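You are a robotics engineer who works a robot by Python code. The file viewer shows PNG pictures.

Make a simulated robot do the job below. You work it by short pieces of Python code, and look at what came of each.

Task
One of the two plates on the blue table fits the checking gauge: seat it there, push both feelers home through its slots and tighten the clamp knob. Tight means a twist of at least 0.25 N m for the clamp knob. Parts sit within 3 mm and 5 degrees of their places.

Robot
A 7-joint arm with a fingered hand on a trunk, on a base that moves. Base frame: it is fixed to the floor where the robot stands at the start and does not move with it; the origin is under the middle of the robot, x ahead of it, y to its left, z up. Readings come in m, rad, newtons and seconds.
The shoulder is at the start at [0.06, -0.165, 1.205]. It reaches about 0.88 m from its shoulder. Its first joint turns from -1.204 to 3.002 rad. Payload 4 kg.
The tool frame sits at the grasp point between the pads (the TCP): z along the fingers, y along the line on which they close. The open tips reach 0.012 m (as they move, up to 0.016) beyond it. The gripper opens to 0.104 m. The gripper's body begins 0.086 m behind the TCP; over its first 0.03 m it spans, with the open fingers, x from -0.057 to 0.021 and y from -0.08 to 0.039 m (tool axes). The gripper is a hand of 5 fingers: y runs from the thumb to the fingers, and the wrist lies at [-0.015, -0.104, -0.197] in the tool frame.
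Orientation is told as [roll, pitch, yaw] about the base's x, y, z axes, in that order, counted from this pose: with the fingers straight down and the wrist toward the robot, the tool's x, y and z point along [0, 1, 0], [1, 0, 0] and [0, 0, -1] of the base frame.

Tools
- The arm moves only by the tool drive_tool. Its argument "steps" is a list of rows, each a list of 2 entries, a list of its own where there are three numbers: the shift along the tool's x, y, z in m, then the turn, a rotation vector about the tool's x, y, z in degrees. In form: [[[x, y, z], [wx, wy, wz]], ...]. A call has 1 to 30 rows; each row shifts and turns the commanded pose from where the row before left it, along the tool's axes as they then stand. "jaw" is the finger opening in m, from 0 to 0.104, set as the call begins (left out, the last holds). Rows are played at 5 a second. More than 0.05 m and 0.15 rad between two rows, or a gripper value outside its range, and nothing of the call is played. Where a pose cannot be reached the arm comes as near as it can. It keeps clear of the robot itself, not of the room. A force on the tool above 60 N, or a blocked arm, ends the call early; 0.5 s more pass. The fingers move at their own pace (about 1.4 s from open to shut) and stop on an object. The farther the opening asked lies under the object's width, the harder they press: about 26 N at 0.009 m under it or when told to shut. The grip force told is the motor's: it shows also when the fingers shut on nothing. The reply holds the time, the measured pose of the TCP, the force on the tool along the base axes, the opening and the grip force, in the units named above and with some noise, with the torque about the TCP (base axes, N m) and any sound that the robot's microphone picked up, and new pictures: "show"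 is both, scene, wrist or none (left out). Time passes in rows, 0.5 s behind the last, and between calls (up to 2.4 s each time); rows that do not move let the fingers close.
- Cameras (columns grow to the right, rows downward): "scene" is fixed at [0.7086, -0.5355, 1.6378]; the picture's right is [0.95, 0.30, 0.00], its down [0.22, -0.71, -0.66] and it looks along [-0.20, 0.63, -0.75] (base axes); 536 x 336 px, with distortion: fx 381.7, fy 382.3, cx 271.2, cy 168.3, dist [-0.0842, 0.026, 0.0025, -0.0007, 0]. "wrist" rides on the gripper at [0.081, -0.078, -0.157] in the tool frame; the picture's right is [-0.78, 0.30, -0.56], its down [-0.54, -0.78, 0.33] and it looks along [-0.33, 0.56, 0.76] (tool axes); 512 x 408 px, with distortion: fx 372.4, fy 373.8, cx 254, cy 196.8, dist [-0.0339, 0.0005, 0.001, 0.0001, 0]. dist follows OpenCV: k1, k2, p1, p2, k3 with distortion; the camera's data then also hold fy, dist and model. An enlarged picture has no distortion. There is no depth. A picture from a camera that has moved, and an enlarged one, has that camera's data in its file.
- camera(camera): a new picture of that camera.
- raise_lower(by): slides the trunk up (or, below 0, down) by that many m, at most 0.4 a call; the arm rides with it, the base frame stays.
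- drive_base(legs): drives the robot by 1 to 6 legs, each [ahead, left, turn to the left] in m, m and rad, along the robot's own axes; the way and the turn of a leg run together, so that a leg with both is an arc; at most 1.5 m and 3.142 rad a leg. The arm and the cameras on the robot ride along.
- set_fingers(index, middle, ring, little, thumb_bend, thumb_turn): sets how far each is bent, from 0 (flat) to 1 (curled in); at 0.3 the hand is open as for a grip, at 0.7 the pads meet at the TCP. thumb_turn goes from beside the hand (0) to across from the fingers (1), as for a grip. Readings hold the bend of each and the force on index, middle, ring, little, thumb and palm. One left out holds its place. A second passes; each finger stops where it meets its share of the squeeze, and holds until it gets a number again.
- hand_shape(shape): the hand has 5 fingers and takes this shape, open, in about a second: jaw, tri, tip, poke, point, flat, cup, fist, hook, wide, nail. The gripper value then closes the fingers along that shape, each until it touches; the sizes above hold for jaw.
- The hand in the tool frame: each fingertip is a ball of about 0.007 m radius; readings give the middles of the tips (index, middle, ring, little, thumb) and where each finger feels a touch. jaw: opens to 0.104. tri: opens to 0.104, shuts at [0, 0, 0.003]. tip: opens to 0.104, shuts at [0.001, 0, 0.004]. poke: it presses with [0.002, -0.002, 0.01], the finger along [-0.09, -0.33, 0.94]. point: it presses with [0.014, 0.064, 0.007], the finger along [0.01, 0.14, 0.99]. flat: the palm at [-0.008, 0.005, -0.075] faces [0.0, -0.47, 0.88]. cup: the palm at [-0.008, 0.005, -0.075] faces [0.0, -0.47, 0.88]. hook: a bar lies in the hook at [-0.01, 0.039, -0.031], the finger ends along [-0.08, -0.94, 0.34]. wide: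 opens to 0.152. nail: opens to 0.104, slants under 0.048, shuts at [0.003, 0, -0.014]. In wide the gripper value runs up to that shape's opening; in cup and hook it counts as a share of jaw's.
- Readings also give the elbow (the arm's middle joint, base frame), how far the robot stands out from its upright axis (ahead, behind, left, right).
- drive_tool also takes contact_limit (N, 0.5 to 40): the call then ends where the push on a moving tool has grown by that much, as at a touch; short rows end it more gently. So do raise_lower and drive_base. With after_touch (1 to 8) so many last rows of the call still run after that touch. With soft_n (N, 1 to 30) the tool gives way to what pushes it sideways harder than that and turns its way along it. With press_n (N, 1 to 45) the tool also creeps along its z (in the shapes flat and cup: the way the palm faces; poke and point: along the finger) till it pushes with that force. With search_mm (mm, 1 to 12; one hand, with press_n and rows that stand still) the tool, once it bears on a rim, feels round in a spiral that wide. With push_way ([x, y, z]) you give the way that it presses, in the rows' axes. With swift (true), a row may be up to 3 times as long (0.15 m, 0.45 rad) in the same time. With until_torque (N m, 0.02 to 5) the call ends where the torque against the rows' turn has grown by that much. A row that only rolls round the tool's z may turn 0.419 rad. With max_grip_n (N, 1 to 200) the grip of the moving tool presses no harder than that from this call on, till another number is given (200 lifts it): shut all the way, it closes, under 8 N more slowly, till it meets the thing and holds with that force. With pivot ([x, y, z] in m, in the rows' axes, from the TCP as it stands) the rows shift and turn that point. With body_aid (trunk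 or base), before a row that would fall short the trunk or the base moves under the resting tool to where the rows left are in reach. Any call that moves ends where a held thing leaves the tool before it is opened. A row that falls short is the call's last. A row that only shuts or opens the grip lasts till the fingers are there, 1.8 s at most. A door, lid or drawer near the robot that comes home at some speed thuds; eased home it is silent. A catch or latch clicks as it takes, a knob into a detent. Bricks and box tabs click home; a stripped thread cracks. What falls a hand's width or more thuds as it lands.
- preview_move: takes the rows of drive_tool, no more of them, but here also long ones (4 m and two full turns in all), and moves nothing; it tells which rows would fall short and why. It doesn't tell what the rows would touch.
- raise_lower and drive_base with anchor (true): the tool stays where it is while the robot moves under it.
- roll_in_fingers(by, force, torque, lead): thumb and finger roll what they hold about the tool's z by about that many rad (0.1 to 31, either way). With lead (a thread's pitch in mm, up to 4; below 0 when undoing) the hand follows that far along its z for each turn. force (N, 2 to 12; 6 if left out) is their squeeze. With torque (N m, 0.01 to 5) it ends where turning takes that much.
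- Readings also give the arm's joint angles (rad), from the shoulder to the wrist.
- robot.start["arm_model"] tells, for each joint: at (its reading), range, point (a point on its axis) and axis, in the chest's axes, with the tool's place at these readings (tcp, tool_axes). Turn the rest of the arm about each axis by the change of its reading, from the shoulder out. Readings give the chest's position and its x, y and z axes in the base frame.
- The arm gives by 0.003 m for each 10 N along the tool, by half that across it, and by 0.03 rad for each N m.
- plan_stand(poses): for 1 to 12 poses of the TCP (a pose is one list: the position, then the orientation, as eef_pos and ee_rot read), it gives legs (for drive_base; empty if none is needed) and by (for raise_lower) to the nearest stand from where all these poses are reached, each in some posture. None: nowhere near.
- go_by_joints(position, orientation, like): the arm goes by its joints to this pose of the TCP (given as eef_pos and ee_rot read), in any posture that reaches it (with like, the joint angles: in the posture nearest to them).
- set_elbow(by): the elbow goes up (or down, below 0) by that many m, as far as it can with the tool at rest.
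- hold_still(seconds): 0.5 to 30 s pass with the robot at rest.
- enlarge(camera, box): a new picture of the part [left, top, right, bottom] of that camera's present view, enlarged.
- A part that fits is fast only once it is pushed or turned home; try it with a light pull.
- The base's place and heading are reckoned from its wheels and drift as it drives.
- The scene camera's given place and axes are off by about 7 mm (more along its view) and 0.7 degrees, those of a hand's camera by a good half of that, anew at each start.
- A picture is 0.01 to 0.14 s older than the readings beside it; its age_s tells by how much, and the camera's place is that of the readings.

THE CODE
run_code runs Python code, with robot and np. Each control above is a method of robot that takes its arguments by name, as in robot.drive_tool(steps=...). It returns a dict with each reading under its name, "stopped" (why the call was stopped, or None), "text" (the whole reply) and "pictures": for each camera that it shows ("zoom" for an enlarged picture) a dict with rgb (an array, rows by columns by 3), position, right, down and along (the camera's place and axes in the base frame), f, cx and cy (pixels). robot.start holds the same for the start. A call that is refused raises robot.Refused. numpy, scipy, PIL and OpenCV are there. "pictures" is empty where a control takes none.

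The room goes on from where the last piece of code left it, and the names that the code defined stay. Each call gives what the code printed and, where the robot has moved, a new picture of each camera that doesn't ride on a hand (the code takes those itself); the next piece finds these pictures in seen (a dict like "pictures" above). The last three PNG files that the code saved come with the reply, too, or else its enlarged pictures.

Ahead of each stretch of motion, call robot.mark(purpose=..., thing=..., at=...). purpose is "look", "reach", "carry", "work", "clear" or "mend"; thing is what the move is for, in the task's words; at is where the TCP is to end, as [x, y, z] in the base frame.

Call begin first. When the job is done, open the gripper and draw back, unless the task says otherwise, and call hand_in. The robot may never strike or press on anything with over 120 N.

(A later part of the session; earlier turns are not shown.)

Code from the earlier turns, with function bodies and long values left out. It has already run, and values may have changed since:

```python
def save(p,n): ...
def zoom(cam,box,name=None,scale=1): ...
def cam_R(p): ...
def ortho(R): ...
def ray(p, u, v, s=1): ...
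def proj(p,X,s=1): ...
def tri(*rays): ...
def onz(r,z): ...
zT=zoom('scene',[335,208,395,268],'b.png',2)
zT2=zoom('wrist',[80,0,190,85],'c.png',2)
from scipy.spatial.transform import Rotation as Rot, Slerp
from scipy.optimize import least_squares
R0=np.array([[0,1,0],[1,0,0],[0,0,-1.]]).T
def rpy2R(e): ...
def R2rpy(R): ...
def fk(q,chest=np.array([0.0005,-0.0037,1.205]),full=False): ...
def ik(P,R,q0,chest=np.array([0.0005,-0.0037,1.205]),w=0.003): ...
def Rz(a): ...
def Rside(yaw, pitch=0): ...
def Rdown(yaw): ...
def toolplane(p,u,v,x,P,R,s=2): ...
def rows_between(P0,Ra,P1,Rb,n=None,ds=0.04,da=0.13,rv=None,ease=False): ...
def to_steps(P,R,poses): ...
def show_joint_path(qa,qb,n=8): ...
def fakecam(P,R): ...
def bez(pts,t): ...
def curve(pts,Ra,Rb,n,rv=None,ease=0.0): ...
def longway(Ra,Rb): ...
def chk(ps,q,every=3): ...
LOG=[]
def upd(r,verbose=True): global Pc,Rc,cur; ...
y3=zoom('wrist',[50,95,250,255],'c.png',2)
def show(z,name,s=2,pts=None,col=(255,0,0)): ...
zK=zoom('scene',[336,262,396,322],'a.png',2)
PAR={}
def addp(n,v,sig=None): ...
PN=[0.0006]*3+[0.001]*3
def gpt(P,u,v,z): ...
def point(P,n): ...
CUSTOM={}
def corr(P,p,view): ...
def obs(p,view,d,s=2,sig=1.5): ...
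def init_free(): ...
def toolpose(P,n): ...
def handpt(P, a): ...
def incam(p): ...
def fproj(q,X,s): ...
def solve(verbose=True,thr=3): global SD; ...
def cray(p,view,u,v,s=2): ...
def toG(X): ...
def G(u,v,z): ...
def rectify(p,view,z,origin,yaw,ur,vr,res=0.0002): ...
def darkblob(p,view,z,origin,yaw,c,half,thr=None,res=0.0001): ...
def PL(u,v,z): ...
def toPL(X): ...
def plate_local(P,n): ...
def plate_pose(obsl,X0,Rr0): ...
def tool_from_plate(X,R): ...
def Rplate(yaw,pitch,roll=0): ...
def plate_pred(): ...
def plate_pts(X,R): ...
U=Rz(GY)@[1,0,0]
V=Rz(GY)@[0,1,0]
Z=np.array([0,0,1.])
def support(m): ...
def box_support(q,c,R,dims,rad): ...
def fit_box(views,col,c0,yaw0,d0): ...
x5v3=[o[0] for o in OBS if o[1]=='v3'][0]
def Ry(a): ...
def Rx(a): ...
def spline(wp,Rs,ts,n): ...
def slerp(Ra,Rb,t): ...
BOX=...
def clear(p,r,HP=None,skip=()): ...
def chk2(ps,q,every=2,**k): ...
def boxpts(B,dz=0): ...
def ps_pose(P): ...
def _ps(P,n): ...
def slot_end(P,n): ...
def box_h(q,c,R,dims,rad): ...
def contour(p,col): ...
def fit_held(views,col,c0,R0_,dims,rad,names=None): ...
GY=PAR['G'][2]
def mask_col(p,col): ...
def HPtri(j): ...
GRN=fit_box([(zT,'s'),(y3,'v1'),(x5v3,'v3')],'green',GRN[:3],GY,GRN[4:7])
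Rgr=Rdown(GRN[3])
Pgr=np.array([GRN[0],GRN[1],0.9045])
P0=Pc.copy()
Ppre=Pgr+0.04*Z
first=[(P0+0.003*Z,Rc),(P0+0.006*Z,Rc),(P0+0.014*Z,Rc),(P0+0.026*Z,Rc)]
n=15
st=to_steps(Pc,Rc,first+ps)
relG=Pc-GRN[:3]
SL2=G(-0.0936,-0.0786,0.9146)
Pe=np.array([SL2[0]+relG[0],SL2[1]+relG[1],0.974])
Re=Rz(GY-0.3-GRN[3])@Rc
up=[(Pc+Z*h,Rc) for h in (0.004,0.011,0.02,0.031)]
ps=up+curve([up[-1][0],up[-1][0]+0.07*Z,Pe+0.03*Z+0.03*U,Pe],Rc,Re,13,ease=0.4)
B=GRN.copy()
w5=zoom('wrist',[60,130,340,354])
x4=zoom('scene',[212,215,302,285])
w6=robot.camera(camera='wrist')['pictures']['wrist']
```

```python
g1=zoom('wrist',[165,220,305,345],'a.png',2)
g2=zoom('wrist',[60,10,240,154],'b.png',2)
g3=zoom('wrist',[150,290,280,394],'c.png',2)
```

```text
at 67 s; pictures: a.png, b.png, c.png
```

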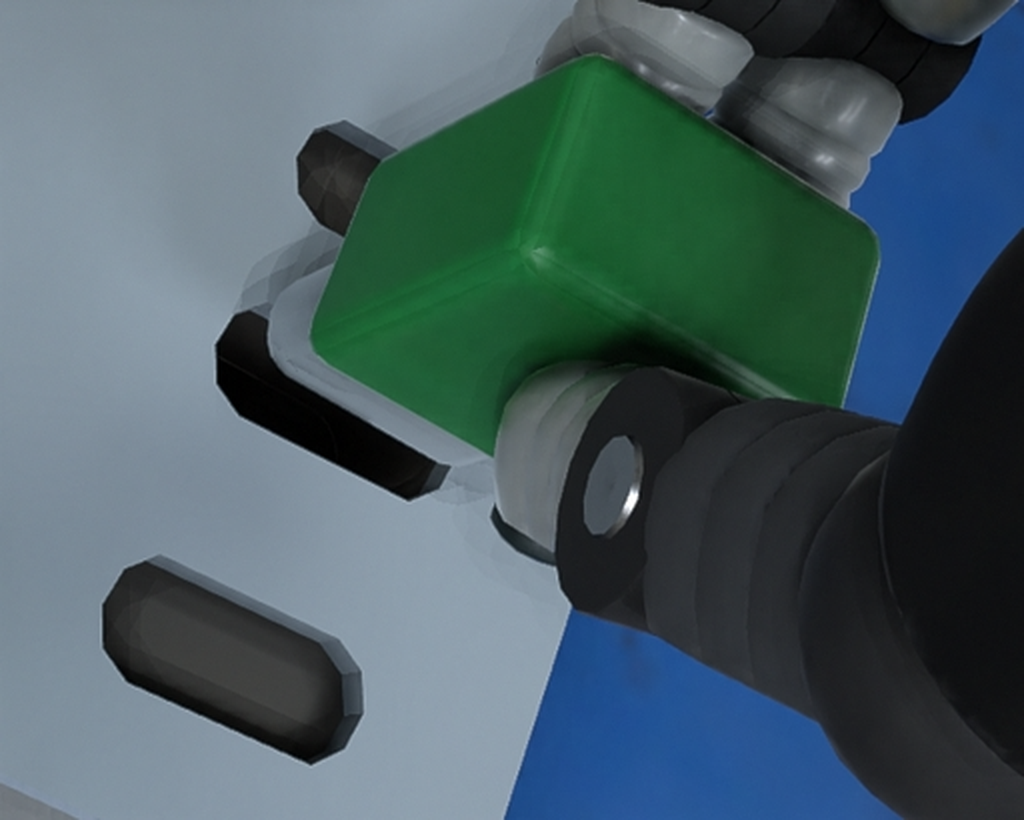

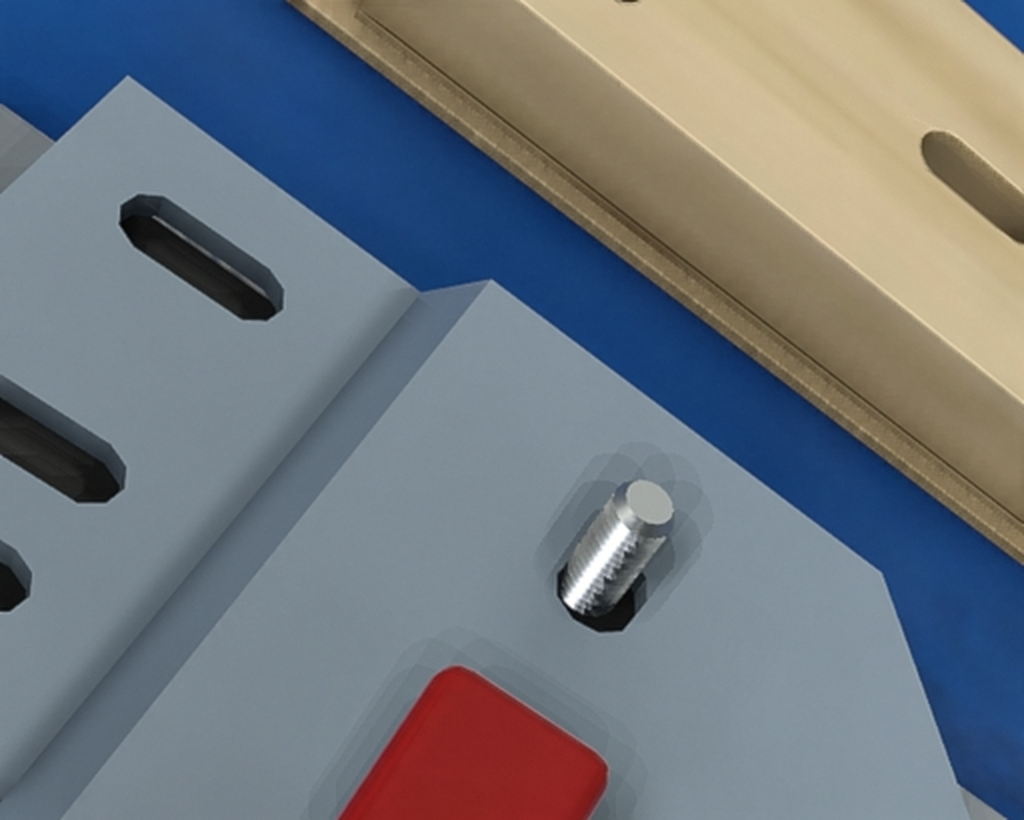

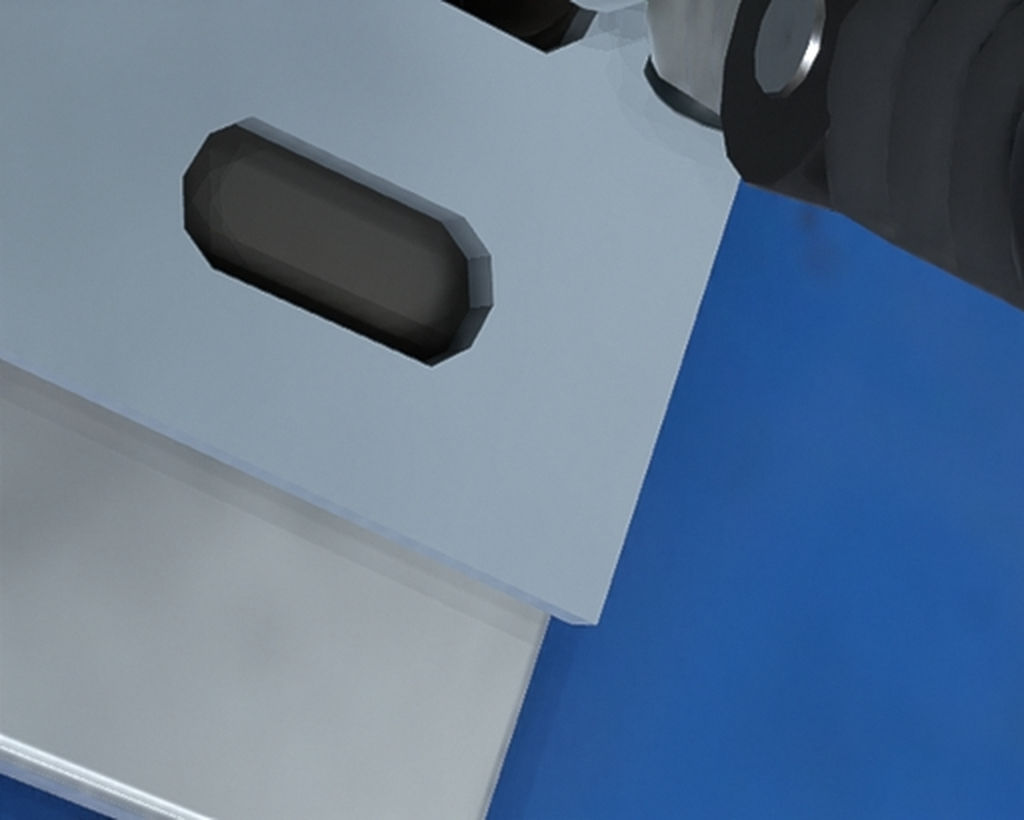

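```python
addp('PT',PAR['PS'].copy());addp('v6',np.zeros(6),PN)
def _pt(P,n):
    X,R=gpt(P,P['PT'][0],P['PT'][1],P['Gz'][0]+0.004),Rz(P['G'][2]+P['PT'][2]);return X+R@plate_local(P,n)
CUSTOM['PT']=_pt
obs(g2,'v6',{'stud':(649,501),'PT:c_fl_xp':(128,75),'PT:st_xp':(491,279),'PT:ch1':(881,571)},sig=2)
obs(g3,'v6',{'PT:c_xm':(597,624),'PT:s1':(340,242)},sig=2)
obs(x4,'s',{'PT:c_xm':(220,532),'PT:ch2':(609,572),'PT:ch1':(1004,289),'PT:st_xp':(1017,59),'PT:s1':(321,410),'PT:s3':(532,432),'stud':(886,121)})
solve(thr=2.5)
for k in ('v6','G','Gz','PS','PT','wrist'): print(k,PAR[k],SD[k])
GY=PAR['G'][2];print('s2',toG(point(PAR,'PT:s2')))
q=corr(PAR,g1,'v6')
pts=(np.array([(400,152),(480,110),(570,62),(620,65),(730,133),(850,212),(877,270),(862,335),(845,398),(368,180),(340,250),(314,322),(325,360),(400,403),(490,453),(594,54),(872,231),(311,342)],float)+0.5)/2-0.5
c_prior=Pc+Rc@np.array([0,-0.0013,0])-relG*[0,0,1]+np.array([-relG[0],-relG[1],0])@V*V
def f(x):
    R=Rz(GY)@Rot.from_rotvec(x[3:6]).as_matrix();D,h=box_h(q,x[:3],R,x[6:9],0.0025)
    return np.r_[((pts@D.T-h).max(1))/0.8,(x[6:9]-[0.0196,0.0312,0.035])/0.0005,(x[:3]-c_prior)/[0.0015,0.0015,0.001],x[3:6]/0.05]
s=least_squares(f,np.r_[c_prior,0,0,0,0.0196,0.0312,0.035],x_scale=[1e-3]*3+[0.02]*3+[1e-3]*3)
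Cf=s.x[:3];Rf=Rz(GY)@Rot.from_rotvec(s.x[3:6]).as_matrix()
print(s.fun.round(1));print(toG(c_prior),toG(Cf),np.degrees(s.x[3:6]),s.x[6:9],np.sqrt(np.diag(np.linalg.inv(s.jac.T@s.jac))))
print('tip',toG(Cf+Rf@[0,0,-0.0175-0.022]))
show(q,'a.png',2,[Cf+Rf@[a*0.003,b*0.011,-0.0175-0.022] for a in(-1,1) for b in (-1,1)]+[point(PAR,'PT:s2')])
```

```text
rms 0.5201027130989728 cost 68.06742619436218
v6 [-0.0008 -0.0003 -0.0008 -0.0001  0.0007  0.0001] [0.0005 0.0004 0.0005 0.0009 0.001  0.0009]
G [ 0.6246 -0.0924 11.5617] [0.0005 0.0004 0.0897]
Gz [0.9108 0.8671 0.9003 0.9317] [0.0006 0.0007 0.0007 0.0006]
PS [-0.0011 -0.0014 -0.5077] [0.0003 0.0002 0.107 ]
PT [-0.0011 -0.0013 -0.5042] [0.0003 0.0002 0.105 ]
wrist [-0.0055  0.0012 -0.0038 -0.0002 -0.0076 -0.0037] [0.0004 0.0003 0.0006 0.0009 0.001  0.0013]
s2 [-0.0941 -0.0786  0.9148]
[-0.3 -0.5  0.6 -0.8  1.   0.5  0.4  0.4 -0.3  0.2  0.4 -0.6  0.   0.1 -0.5  0.  -0.8  0.4 -0.3  0.6  0.4  0.3 -1.3  0.8  0.3  0.8 -0.1]
[-0.0938 -0.0746  0.9622] [-0.0937 -0.0766  0.963 ] [ 0.8932  2.1777 -0.3074] [0.0194 0.0315 0.0352] [0.0005 0.0003 0.0008 0.0076 0.0102 0.0053 0.0002 0.0002 0.0003]
tip [-0.0952 -0.076   0.9235]
at 67 s; pictures: a.png
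```

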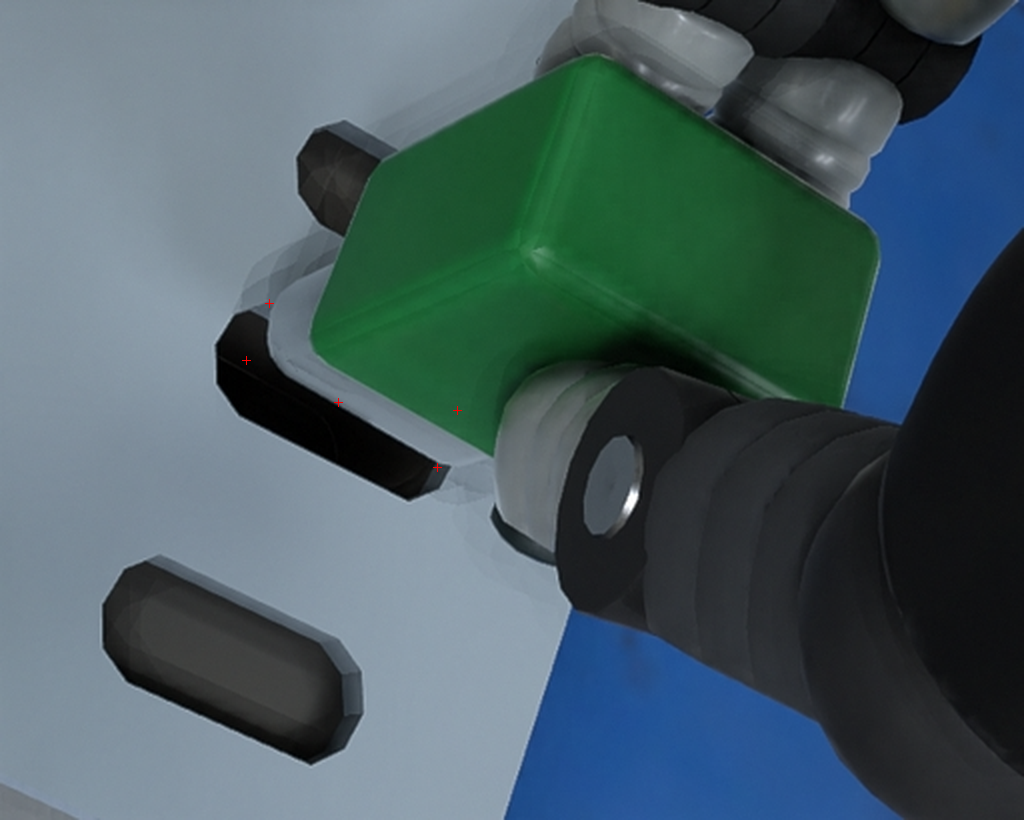

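```python
Rf=Rz(GY)@Rot.from_rotvec(s.x[3:6]*0.85).as_matrix()
REL=(Rf.T@(Pc-Cf),Rf.T@Rc)
Rt_=Rz(GY-0.3);Ct=G(-0.0933,-0.0785,0.9148+0.0183)
pl=curve([Cf,Ct+0.028*Z,Ct+0.024*Z],Rf,Rt_,3)+[(Ct+h*Z,Rt_) for h in (0.02,0.016,0.012,0.008,0.004,0.0,-0.003,-0.006)]
ps=[tool_from_plate(*p) for p in pl]
robot.mark(purpose='work',thing='green feeler',at=list(ps[-3][0]))
r=upd(robot.drive_tool(steps=to_steps(Pc,Rc,ps),contact_limit=12))
print(Pc-ps[-3][0],Rot.from_matrix(Rc@ps[-2][1].T).as_rotvec())
g1=zoom('wrist',[165,220,305,345],'a.png',2)
x4=zoom('scene',[212,225,292,285]);show(x4,'b.png',2)
```

```text
clock: 69.4
eef_pos: [0.5509, -0.1901, 0.9411]
ee_rot: [-0.011, -0.034, 0.194]
contact_force: [1.6, -1.0, 5.5]
ft_torque: [0.04, 0.02, -0.01]
grip_width: 0.0111
grip_force: 25.9
shape: tri
bend: [0.65, 0.66, 1.0, 1.0, 0.64, 1.0]
finger forces: [13.2, 14.6, 0.0, 0.0, 25.6, 0.0]
fingertips: [[0.0087, 0.0134, 0.0033], [-0.0072, 0.0133, 0.0032], [-0.0254, -0.0041, -0.0664], [-0.0372, -0.0048, -0.0698], [0.0017, -0.0157, 0.0031]]
touch: [[0.0088, 0.0084, 0.0035], [-0.0072, 0.0089, 0.0043], -, -, [0.0025, -0.0111, 0.0032]]
joint angles: [0.703, 0.923, -0.698, 1.998, 0.778, -1.299, 0.592]
elbow: [0.2115, -0.4261, 1.0526]
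joints allow a turn about the tool's z of: [1.047, -3.491]
trunk travel left (down, up): [-0.7, 0.21]
robot x, y, heading: [-0.0007, -0.001, -0.0]
stands out: [0.603, 0.24, 0.24, 0.512]
chest position: [0.0028, -0.0032, 1.2062]
chest axes: [[1.0, 0.0, -0.0019], [0.0, 1.0, 0.0029], [0.0019, -0.0029, 1.0]]
[ 0.0011 -0.0025 -0.0002] [-0.001  -0.0049  0.0014]
at 69 s; pictures: scene, a.png, b.png
```

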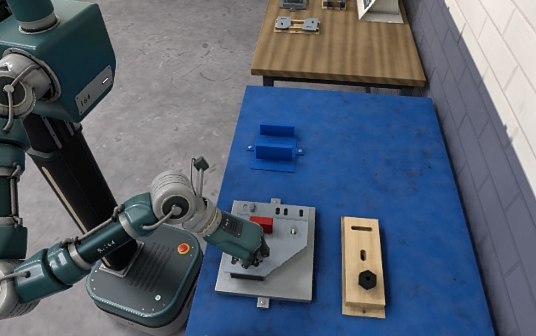

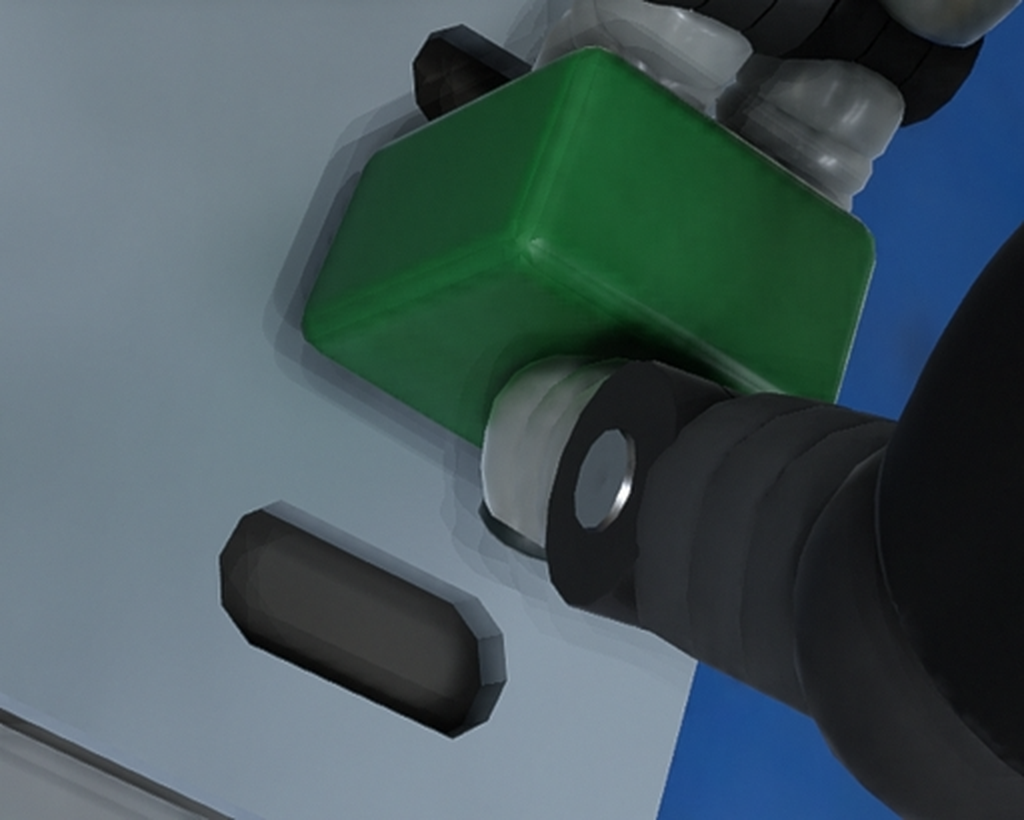

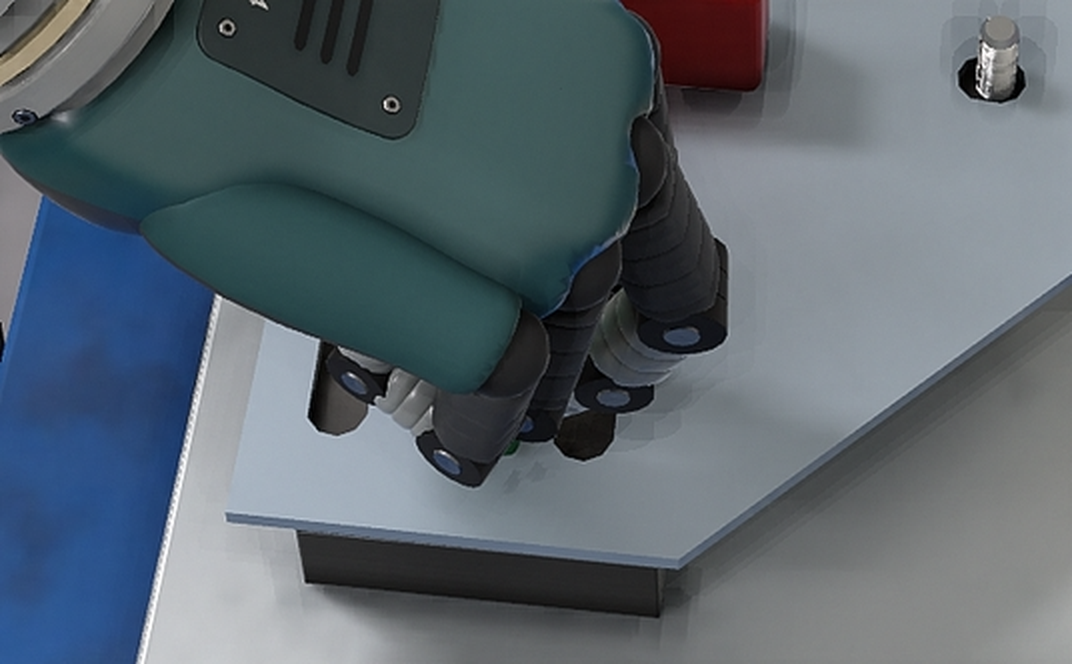

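```python
z0=Pc[2]
r=upd(robot.drive_tool(steps=to_steps(Pc,Rc,[(Pc-0.0015*Z,Rc),(Pc-0.003*Z,Rc)]),contact_limit=10),False)
print(cur['contact_force'],Pc[2]-z0,cur.get('sound'),cur['stopped'])
x4b=zoom('scene',[212,225,292,285]);g1b=zoom('wrist',[165,220,305,345],'a.png',2)
print(np.nonzero(mask_col(x4,'green'))[0].max(),np.nonzero(mask_col(x4b,'green'))[0].max())
KN=PAR['knob'].copy();H=np.array([PAR['h%d'%i] for i in range(6)]);print(KN,H.mean(0),np.linalg.norm((H-H.mean(0))[:,:2],axis=1))
ang=np.degrees(np.arctan2(H[:,1]-H.mean(0)[1],H[:,0]-H.mean(0)[0]));KYAW=np.mean((ang-30+30)%60-30);print(ang,KYAW)
def z_on_vertical(r,xy):
    o,d=r;t=((np.array(xy[:2])-o[:2])@d[:2])/(d[:2]@d[:2]);return o[2]+t*d[2]
print('head bottom',z_on_vertical(cray(zT2,'v0',675,303),PAR['h3']),z_on_vertical(cray(zT2,'v0',559,226),PAR['h4']),z_on_vertical(cray(y3,'v1',196,358),PAR['h3']),z_on_vertical(cray(zK,'s',540,308),PAR['h2']))
zt_=PAR['tr--'][2]
print('hub edge',[np.linalg.norm((onz(cray(zT2,'v0',*uv),zt_)-KN)[:2]) for uv in ((563,262),(600,312),(640,323))],zt_)
```

```text
[3.0, -0.2, 11.8] -0.000500000000000056 None None
226 226
[ 0.7989 -0.1517  0.9103] [ 0.7991 -0.1517  0.91  ] [0.0199 0.0198 0.0198 0.0196 0.0199 0.0198]
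[  36.7357  -22.8007  -83.0552 -142.8815  157.647    97.4319] 7.179523038282745
head bottom 0.8972109264986303 0.897462072816315 0.8969855428318803 0.8976106897727056
hub edge [np.float64(0.008437491655490102), np.float64(0.007996830360030084), np.float64(0.008144588407064494)] 0.8785117029204957
at 70 s; pictures: scene, a.png
```

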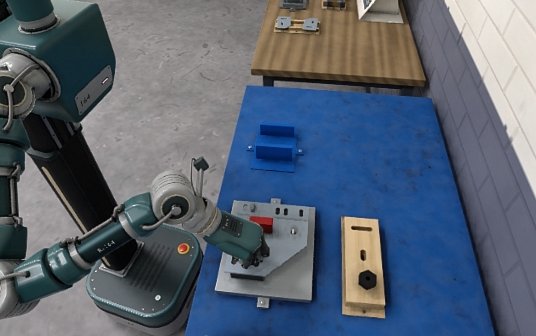

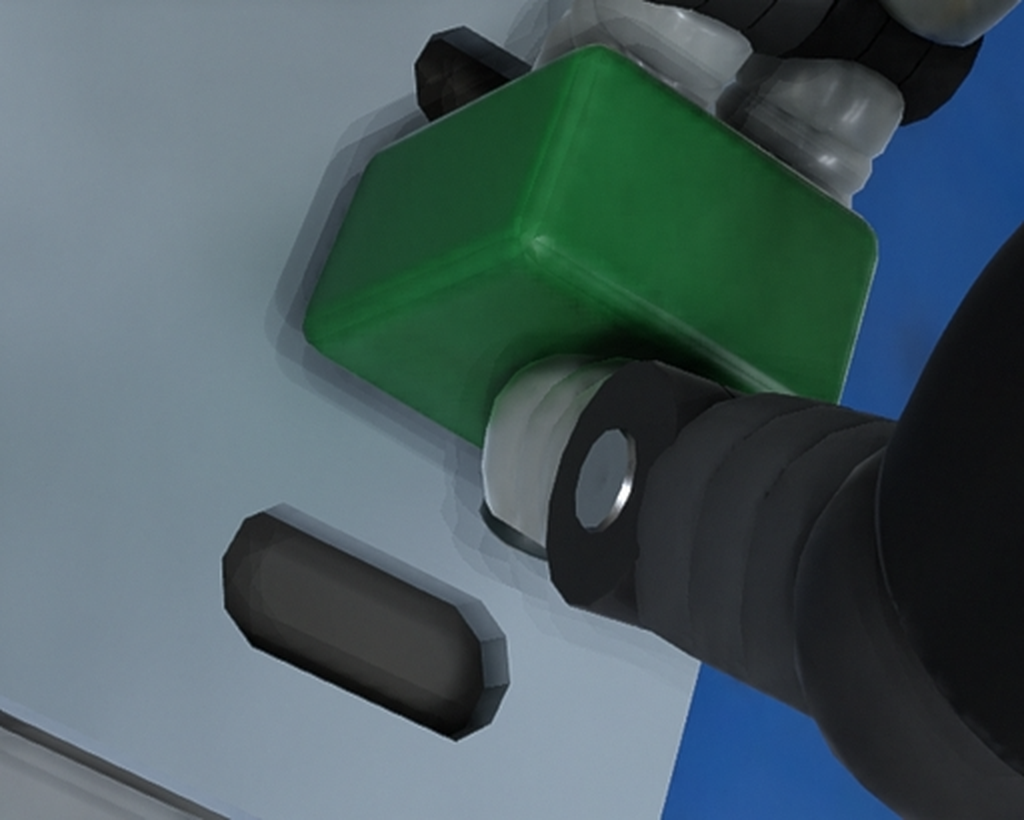

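```python
BOX['green']=([-0.104,-0.095,0.91],[-0.083,-0.062,0.951])
Rk=Rdown(KYAW);Pk=np.array([KN[0],KN[1],0.9073]);Ppre=Pk+0.04*Z
P0=Pc.copy()
first=[(P0+h*Z,Rc) for h in (0.005,0.010,0.019,0.031)]
robot.mark(purpose='clear',thing='green feeler',at=list(P0+0.025*Z))
r=upd(robot.drive_tool(steps=to_steps(Pc,Rc,first),jaw=0.052),False);print(cur['stopped'],cur['contact_force'],cur['finger forces'],Pc-first[-1][0])
ps=curve([Pc,Pc+0.05*Z+0.01*U,Ppre+0.055*Z-0.03*U,Ppre],Rc,Rk,13,ease=0.4)
qq=chk2(ps+[(Pk,Rk)],np.array(cur['joint angles']),2,HP=HPtri(0.052))
t=robot.preview_move(steps=to_steps(Pc,Rc,ps+[(Pk,Rk)]))['text'];print(t)
if t.startswith('every'):
    robot.mark(purpose='reach',thing='clamp knob',at=list(Pk))
    r=upd(robot.drive_tool(steps=to_steps(Pc,Rc,ps),jaw=0.07),False);print(cur['stopped'],Pc-Ppre)
    r=upd(robot.hand_shape(shape='tip'))
    k1=zoom('wrist',[150,140,350,300]);show(corr(PAR,k1,'x'),'a.png',2,list(H)+[KN])
    x7=zoom('scene',[212,195,322,285]);show(x7,'b.png',2)
```

```text
None [-0.4, -0.7, 1.1] [0.0, 0.0, 0.1, 0.0, 0.1, 0.0] [-0.002  -0.0007 -0.0088]
0 [-0.0905 -0.0813  0.9702] [ 0.7676  0.9148 -0.6762  1.9854  0.8411 -1.3612  0.5729] 0.0 (0.0161, 'green', 2)
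2 [-0.0681 -0.0824  0.9851] [ 0.8414  0.8576 -0.6876  1.9074  0.849  -1.3992  0.5448] 0.0 (0.0213, 'green', 2)
4 [-0.0212 -0.0848  0.9941] [ 0.944   0.7475 -0.7213  1.7245  0.8323 -1.4038  0.4797] 0.0 (0.0396, 'green', 2)
6 [ 0.0412 -0.0879  0.9932] [ 1.0538  0.6044 -0.7632  1.4466  0.8022 -1.3505  0.3845] 0.0 (0.0653, 'plate', 2)
8 [ 0.1007 -0.0908  0.9822] [ 1.1538  0.454  -0.7953  1.1195  0.781  -1.248   0.2749] 0.0 (0.0612, 'knob', 0)
10 [ 0.1413 -0.0926  0.9649] [ 1.2305  0.3241 -0.8092  0.8147  0.7783 -1.1314  0.171 ] 0.0 (0.0435, 'knob', 1)
12 [ 0.1589 -0.093   0.9473] [ 1.2693  0.2441 -0.8105  0.6184  0.7846 -1.0448  0.1023] 0.0 (0.0274, 'knob', 2)
13 [ 0.1589 -0.093   0.9073] [ 1.2298  0.2198 -0.813   0.5521  0.7839 -0.9607  0.0759] 0.0 (0.0045, 'knob', 2)
every row is in reach
fingertips at the last pose, as now bent (base frame): [[0.831, -0.139, 0.906], [0.833, -0.154, 0.906], [0.795, -0.176, 0.966], [0.796, -0.188, 0.972], [0.766, -0.155, 0.906]]
None [0.0016 0.0011 0.0019]
clock: 76.3
eef_pos: [0.8017, -0.1493, 0.9495]
ee_rot: [0.003, -0.002, 0.122]
contact_force: [-0.1, 0.5, 0.0]
ft_torque: [-0.02, 0.01, 0.0]
grip_width: 0.1
grip_force: 0.0
shape: tip
bend: [0.3, 0.9, 0.95, 0.96, 0.14, 0.98]
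finger forces: [0.0, 0.0, 0.0, 0.0, 0.1, 0.0]
fingertips: [[0.001, 0.0587, 0.0017], [-0.0087, -0.0039, -0.0434], [-0.0244, -0.0075, -0.0549], [-0.0357, -0.0095, -0.062], [-0.0003, -0.0593, 0.001]]
joint angles: [1.262, 0.257, -0.806, 0.67, 0.768, -1.07, 0.131]
elbow: [0.3807, -0.2366, 1.1163]
trunk travel left (down, up): [-0.7, 0.21]
robot x, y, heading: [-0.0007, -0.001, -0.0]
stands out: [0.868, 0.24, 0.24, 0.315]
chest position: [0.004, -0.0026, 1.2039]
chest axes: [[1.0, 0.0, -0.0038], [0.0, 1.0, 0.002], [0.0038, -0.002, 1.0]]
at 76 s; pictures: scene, a.png, b.png
```

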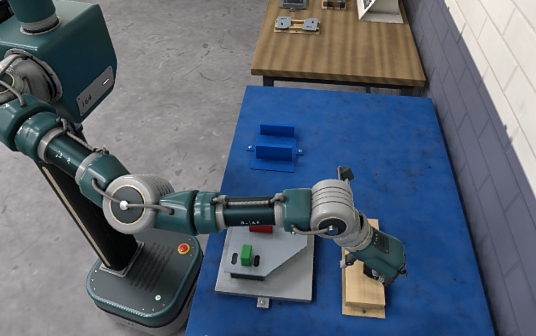

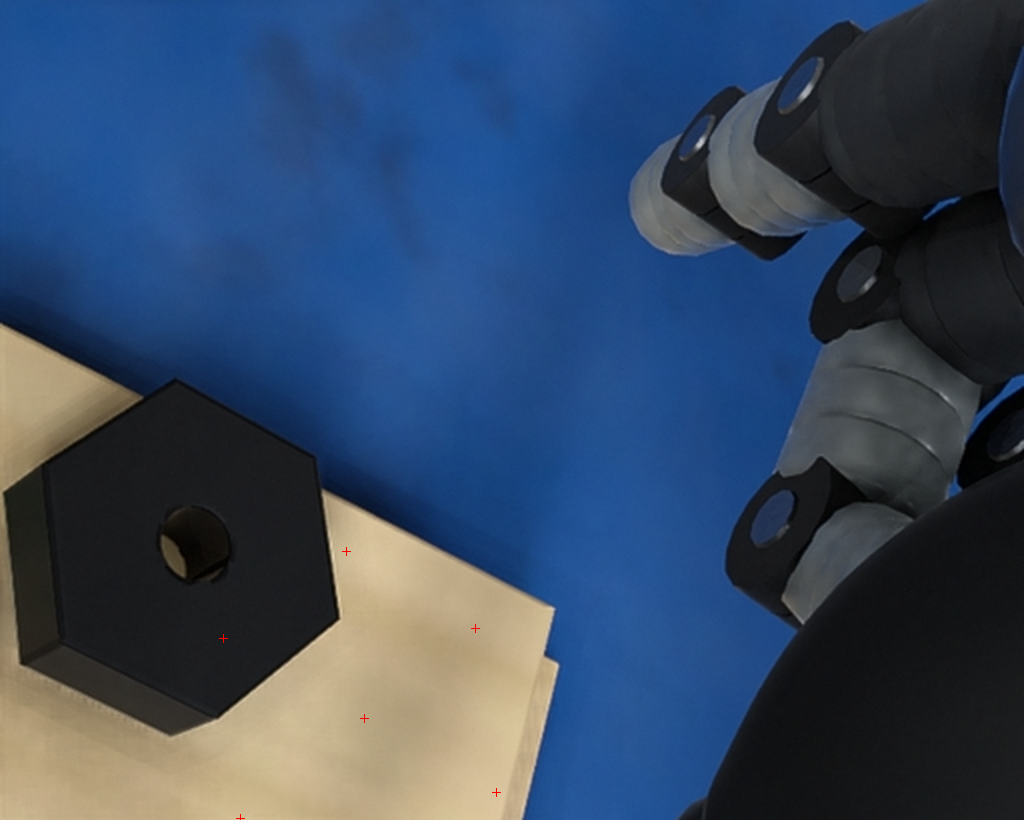

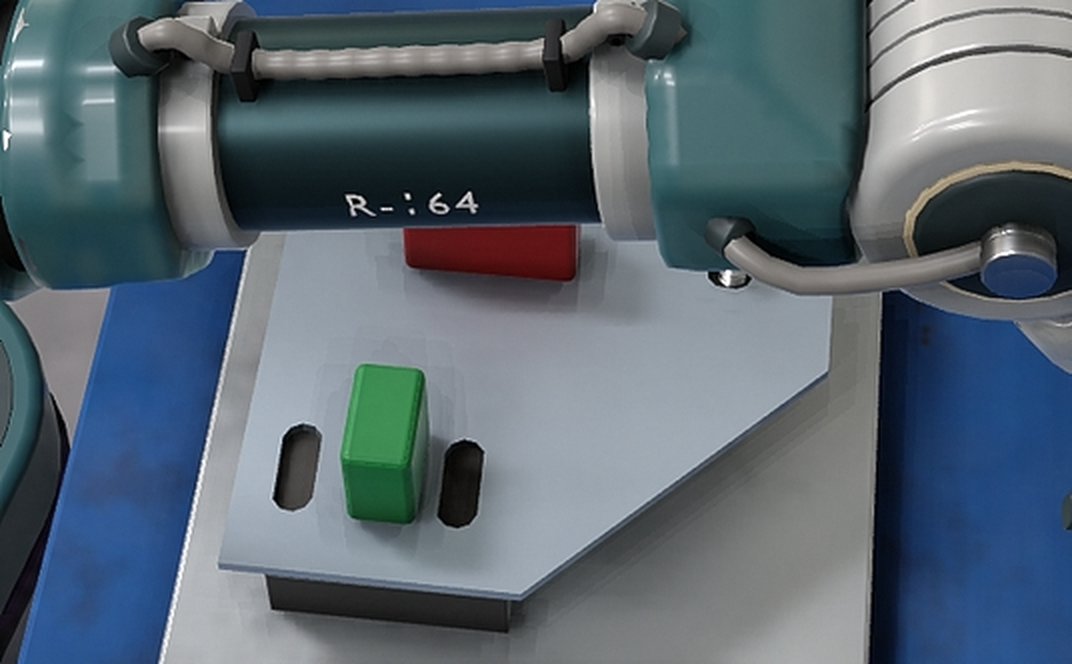

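```python
print({k:v for k,v in k1.items() if k!='rgb'}, Rc.T@(k1['position']-Pc))
k0=robot.camera(camera='wrist')['pictures']['wrist'];print({k:v for k,v in k0.items() if k!='rgb'})
pts=list(H)+[KN,PAR['tr+-'],PAR['tr--'],PAR['tb+-'],PAR['screw']]
show(corr(PAR,k0,'x'),'a.png',2,pts)
k2=zoom('wrist',[120,180,300,324]);show(corr(PAR,k2,'x'),'b.png',2,pts);print({k:v for k,v in k2.items() if k!='rgb'})
print('x' in PAR, KN)
```

```text
{'position': array([ 0.714 , -0.0803,  1.107 ]), 'right': array([ 0.3885, -0.7352,  0.5554]), 'down': array([-0.7039, -0.6257, -0.336 ]), 'along': array([ 0.5946, -0.2604, -0.7607]), 'f': 948.8, 'cx': 266.2, 'cy': 145.6, 'age_s': 0.051} [ 0.0796 -0.0783 -0.1574]
{'position': array([ 0.714 , -0.0803,  1.107 ]), 'right': array([ 0.3885, -0.7352,  0.5554]), 'down': array([-0.7039, -0.6257, -0.336 ]), 'along': array([ 0.5946, -0.2604, -0.7607]), 'f': 372.4, 'cx': 254.0, 'cy': 196.8, 'fy': 373.8, 'dist': array([-0.0339,  0.0005,  0.001 ,  0.0001,  0.    ]), 'model': 'radial', 'age_s': 0.051}
{'position': array([ 0.714 , -0.0803,  1.107 ]), 'right': array([ 0.3885, -0.7352,  0.5554]), 'down': array([-0.7039, -0.6257, -0.336 ]), 'along': array([ 0.5946, -0.2604, -0.7607]), 'f': 1052.1, 'cx': 381.4, 'cy': 48.1, 'age_s': 0.051}
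False [ 0.7989 -0.1517  0.9103]
at 76 s; pictures: a.png, b.png
```

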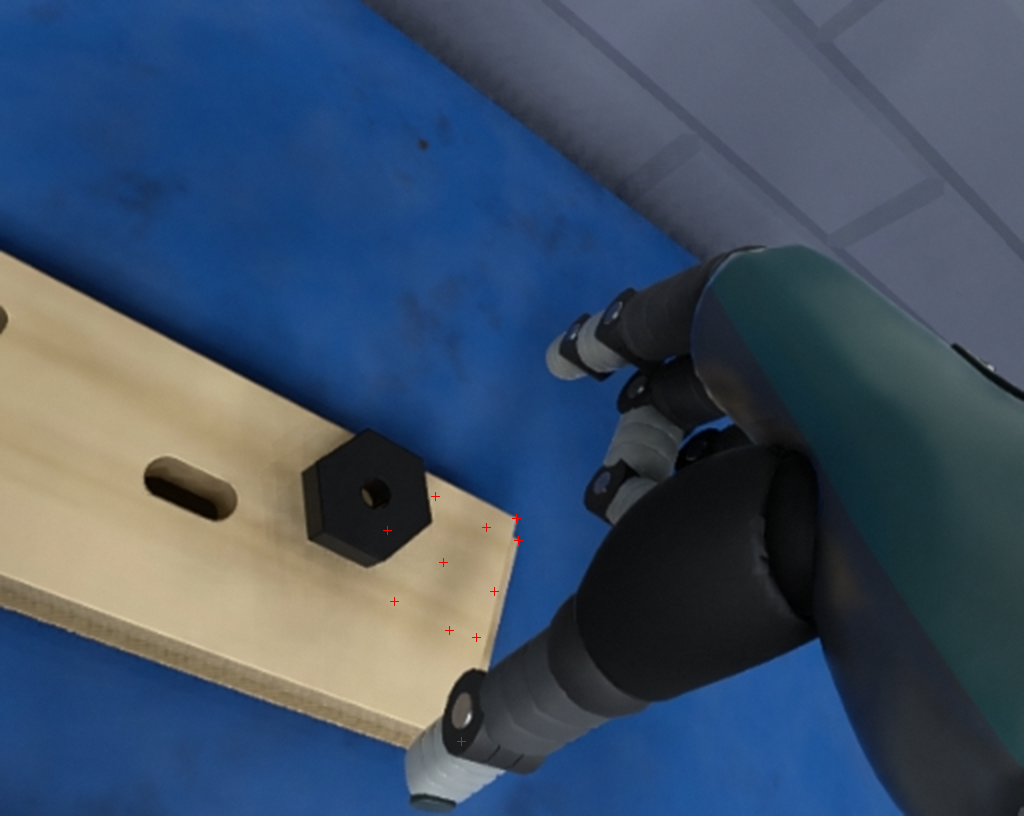

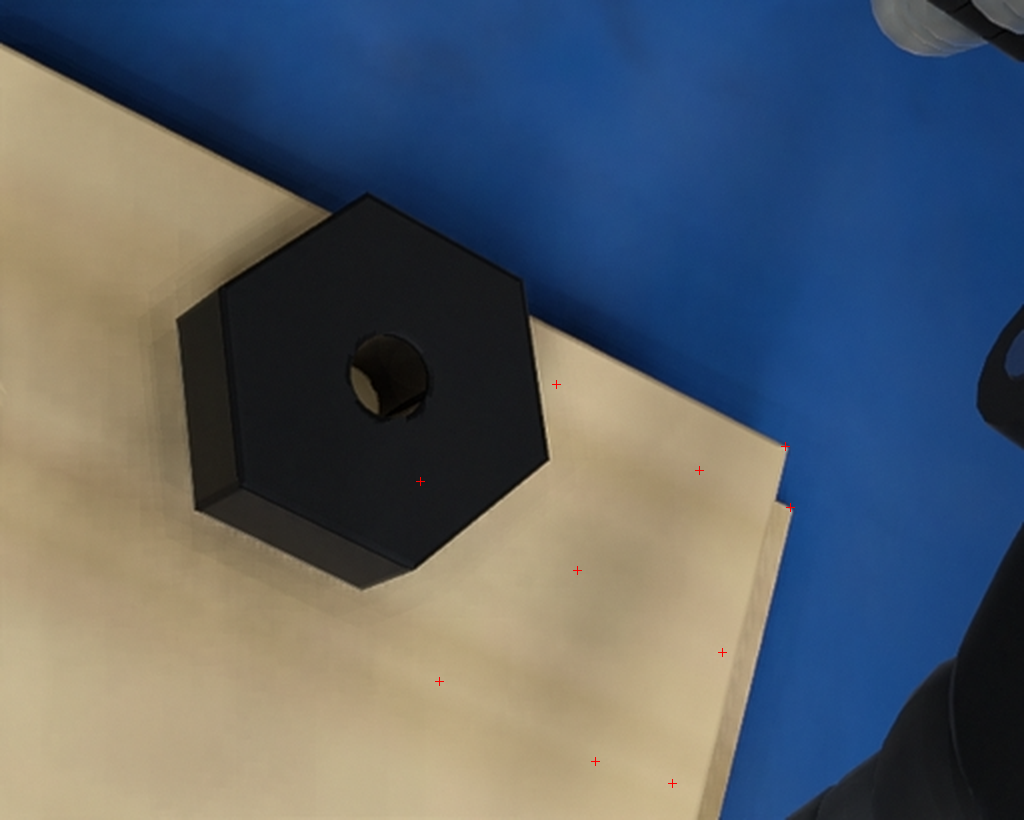

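```python
def hexpts(c,R,r=0.0198,t=0.013): 
    a=np.radians(30-60*np.arange(6));top=np.c_[r*np.cos(a),r*np.sin(a),0*a]
    return c+np.r_[top,top-[0,0,t],[[0,0,0]]]@R.T
def fit_hex(q,d,c0,yaw0,prior=None):
    def f(x):
        P=hexpts(x[:3],Rot.from_rotvec(x[3:]).as_matrix()@Rz(yaw0))
        o=[(fproj(q,P[i],2)-uv)/1.5 for i,uv in d.items()]
        if prior: o.append(prior(x))
        return np.concatenate(o)
    s=least_squares(f,np.r_[c0,0,0,0],x_scale=[1e-3]*3+[0.02]*3);R=Rot.from_rotvec(s.x[3:]).as_matrix()@Rz(yaw0)
    print('rms',np.sqrt((s.fun**2).mean()),s.x[:3],'G',toG(s.x[:3]),'rpy',Rot.from_matrix(R).as_euler('xyz',degrees=True),'sd',np.sqrt(np.diag(np.linalg.inv(s.jac.T@s.jac))))
    return s.x[:3],R
q=corr(PAR,k2,'x')
Kc,KR=fit_hex(q,{0:(367,193),1:(523,280),2:(550,460),3:(415,568),4:(240,485),5:(223,288),9:(362,590),10:(196,510),11:(176,320),12:(389,377)},KN,KYAW)
print('on z=0.9102',onz(ray(q,389,377,2),0.9102),toG(onz(ray(q,389,377,2),0.9102)))
x8=zoom('scene',[330,235,420,320]);show(corr(PAR,x8,'s'),'a.png',2,list(hexpts(Kc,KR)))
for L in LOG[-4:]: print(L['clock'],L['contact_force'],L['finger forces'],L['text'].count('sound'),[k for k in L if 'sound' in k or 'heard' in k])
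```

```text
rms 0.5645987402742754 [ 0.8037 -0.1235  0.9106] G [ 0.1692 -0.0663  0.9106] rpy [-0.3805 -0.3362  9.5949] sd [0.0002 0.0001 0.0006 0.0082 0.0081 0.004 ]
on z=0.9102 [ 0.8037 -0.1234  0.9102] [ 0.1692 -0.0663  0.9102]
70.0 [3.0, -0.2, 11.8] [13.7, 15.2, 0.0, 0.0, 26.3, 0.1] 0 []
72.1 [-0.4, -0.7, 1.1] [0.0, 0.0, 0.1, 0.0, 0.1, 0.0] 0 []
75.4 [1.0, 0.7, -0.3] [0.0, 0.0, 0.0, 0.0, 0.1, 0.0] 0 []
76.3 [-0.1, 0.5, 0.0] [0.0, 0.0, 0.0, 0.0, 0.1, 0.0] 0 []
at 76 s; pictures: a.png
```

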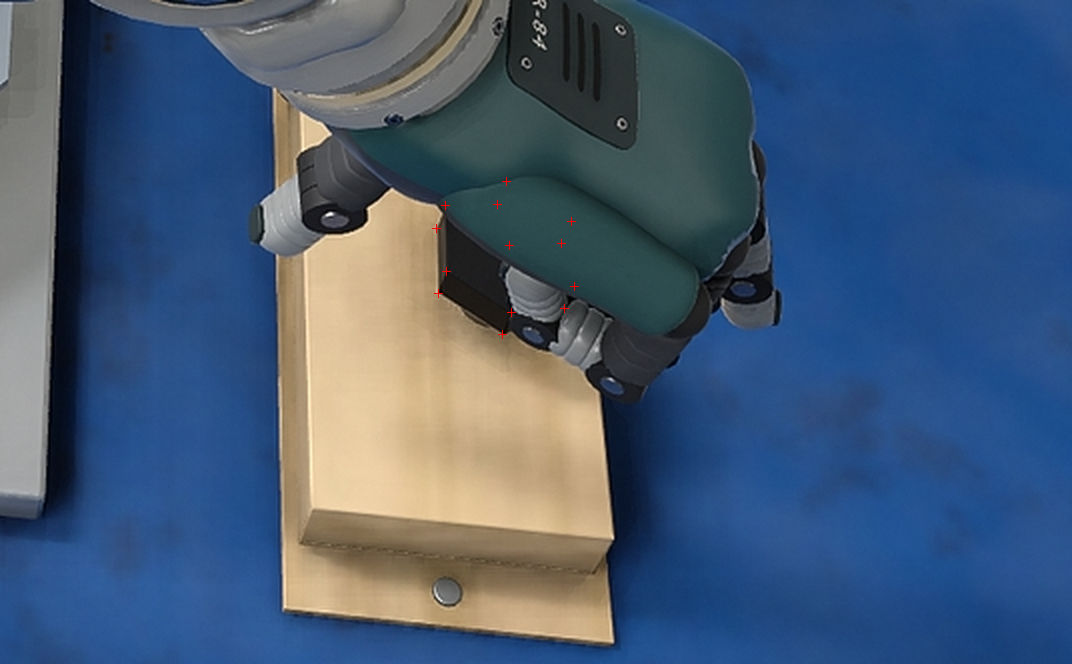

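```python
KN=np.array([0.8037,-0.1235,0.9103]);KYAW=9.6
Rk=Rdown(KYAW);Pk=np.array([KN[0],KN[1],0.9068])
robot.mark(purpose='reach',thing='clamp knob',at=list(Pk))
ps=curve([Pc,Pk+0.04*Z,Pk+0.02*Z,Pk],Rc,Rk,7,ease=0.5)
st=to_steps(Pc,Rc,ps);t=robot.preview_move(steps=st)['text'];print(t)
if t.startswith('every'):
    r=upd(robot.drive_tool(steps=st,jaw=0.054,contact_limit=5));print(Pc-Pk)
    k1=zoom('wrist',[180,190,340,318]);show(corr(PAR,k1,'x'),'a.png',2,list(hexpts(KN,Rz(KYAW))))
```

```text
every row is in reach
fingertips at the last pose, as now bent (base frame): [[0.859, -0.114, 0.905], [0.799, -0.134, 0.95], [0.798, -0.151, 0.962], [0.798, -0.162, 0.969], [0.743, -0.135, 0.906]]
clock: 79.7
eef_pos: [0.8012, -0.1263, 0.9062]
ee_rot: [0.001, 0.005, 0.169]
contact_force: [-0.3, 0.0, 0.2]
ft_torque: [0.01, -0.02, -0.02]
grip_width: 0.0543
grip_force: 0.1
shape: tip
bend: [0.49, 0.93, 0.95, 0.96, 0.48, 1.0]
finger forces: [0.0, 0.1, 0.1, 0.1, 0.0, 0.0]
fingertips: [[-0.0008, 0.0341, 0.0046], [-0.0088, -0.0041, -0.0469], [-0.0244, -0.0075, -0.0549], [-0.0357, -0.0095, -0.062], [-0.0002, -0.0348, 0.0025]]
joint angles: [1.229, 0.19, -0.806, 0.576, 0.764, -0.979, 0.073]
elbow: [0.3844, -0.215, 1.1056]
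joints allow a turn about the tool's z of: [0.698, -0.175]
trunk travel left (down, up): [-0.7, 0.21]
robot x, y, heading: [-0.0007, -0.001, -0.0]
stands out: [0.854, 0.24, 0.24, 0.292]
chest position: [0.004, -0.0025, 1.2039]
chest axes: [[1.0, 0.0, -0.0038], [0.0, 1.0, 0.0019], [0.0038, -0.0019, 1.0]]
[-0.0025 -0.0028 -0.0006]
at 80 s; pictures: scene, a.png
```

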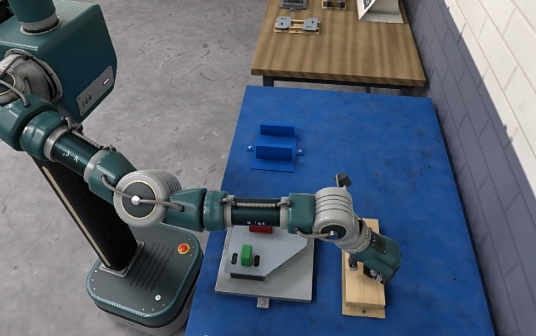

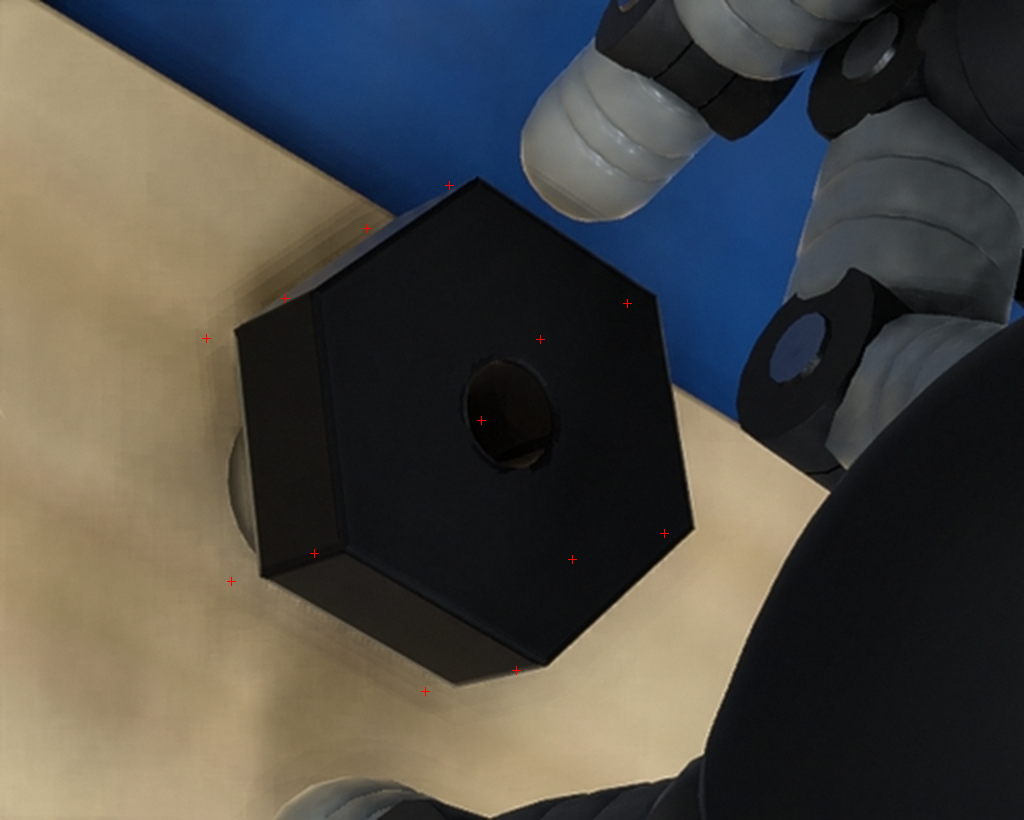

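```python
qt=corr(PAR,incam(k1),'tool')
RT0=R0.T  # base-like axes expressed in the tool frame
def fit_hex_tool(z,d,c0=[0,0,-0.003],zprior=None):
    qt=corr(PAR,incam(z),'tool')
    def f(x):
        P=hexpts(x[:3],Rot.from_rotvec(x[3:]).as_matrix()@RT0)
        o=[(fproj(qt,P[i],2)-uv)/1.5 for i,uv in d.items()]
        if zprior is not None: o.append([(x[2]-zprior)/0.0005])
        return np.concatenate(o)
    s=least_squares(f,np.r_[c0,0,0,0],x_scale=[1e-3]*3+[0.02]*3)
    print('rms',np.sqrt((s.fun**2).mean()),'top centre in tool',s.x[:3],'rot',np.degrees(s.x[3:]),'sd',np.sqrt(np.diag(np.linalg.inv(s.jac.T@s.jac))))
    return s.x[:3],Rot.from_rotvec(s.x[3:]).as_matrix()@RT0
kc,kR=fit_hex_tool(k1,{0:(478,177),1:(657,296),2:(694,529),3:(546,666),4:(345,548),5:(315,291),9:(455,686),10:(260,577),11:(235,329),12:(510,414)})
print(Pc+Rc@kc)
```

```text
rms 0.5083221415378031 top centre in tool [ 0.0034  0.0014 -0.0033] rot [-0.3282  0.1318  0.0337] sd [0.0002 0.0002 0.0004 0.0055 0.0056 0.0032]
[ 0.802  -0.1227  0.9095]
at 80 s; pictures: none, as the robot has not moved
```

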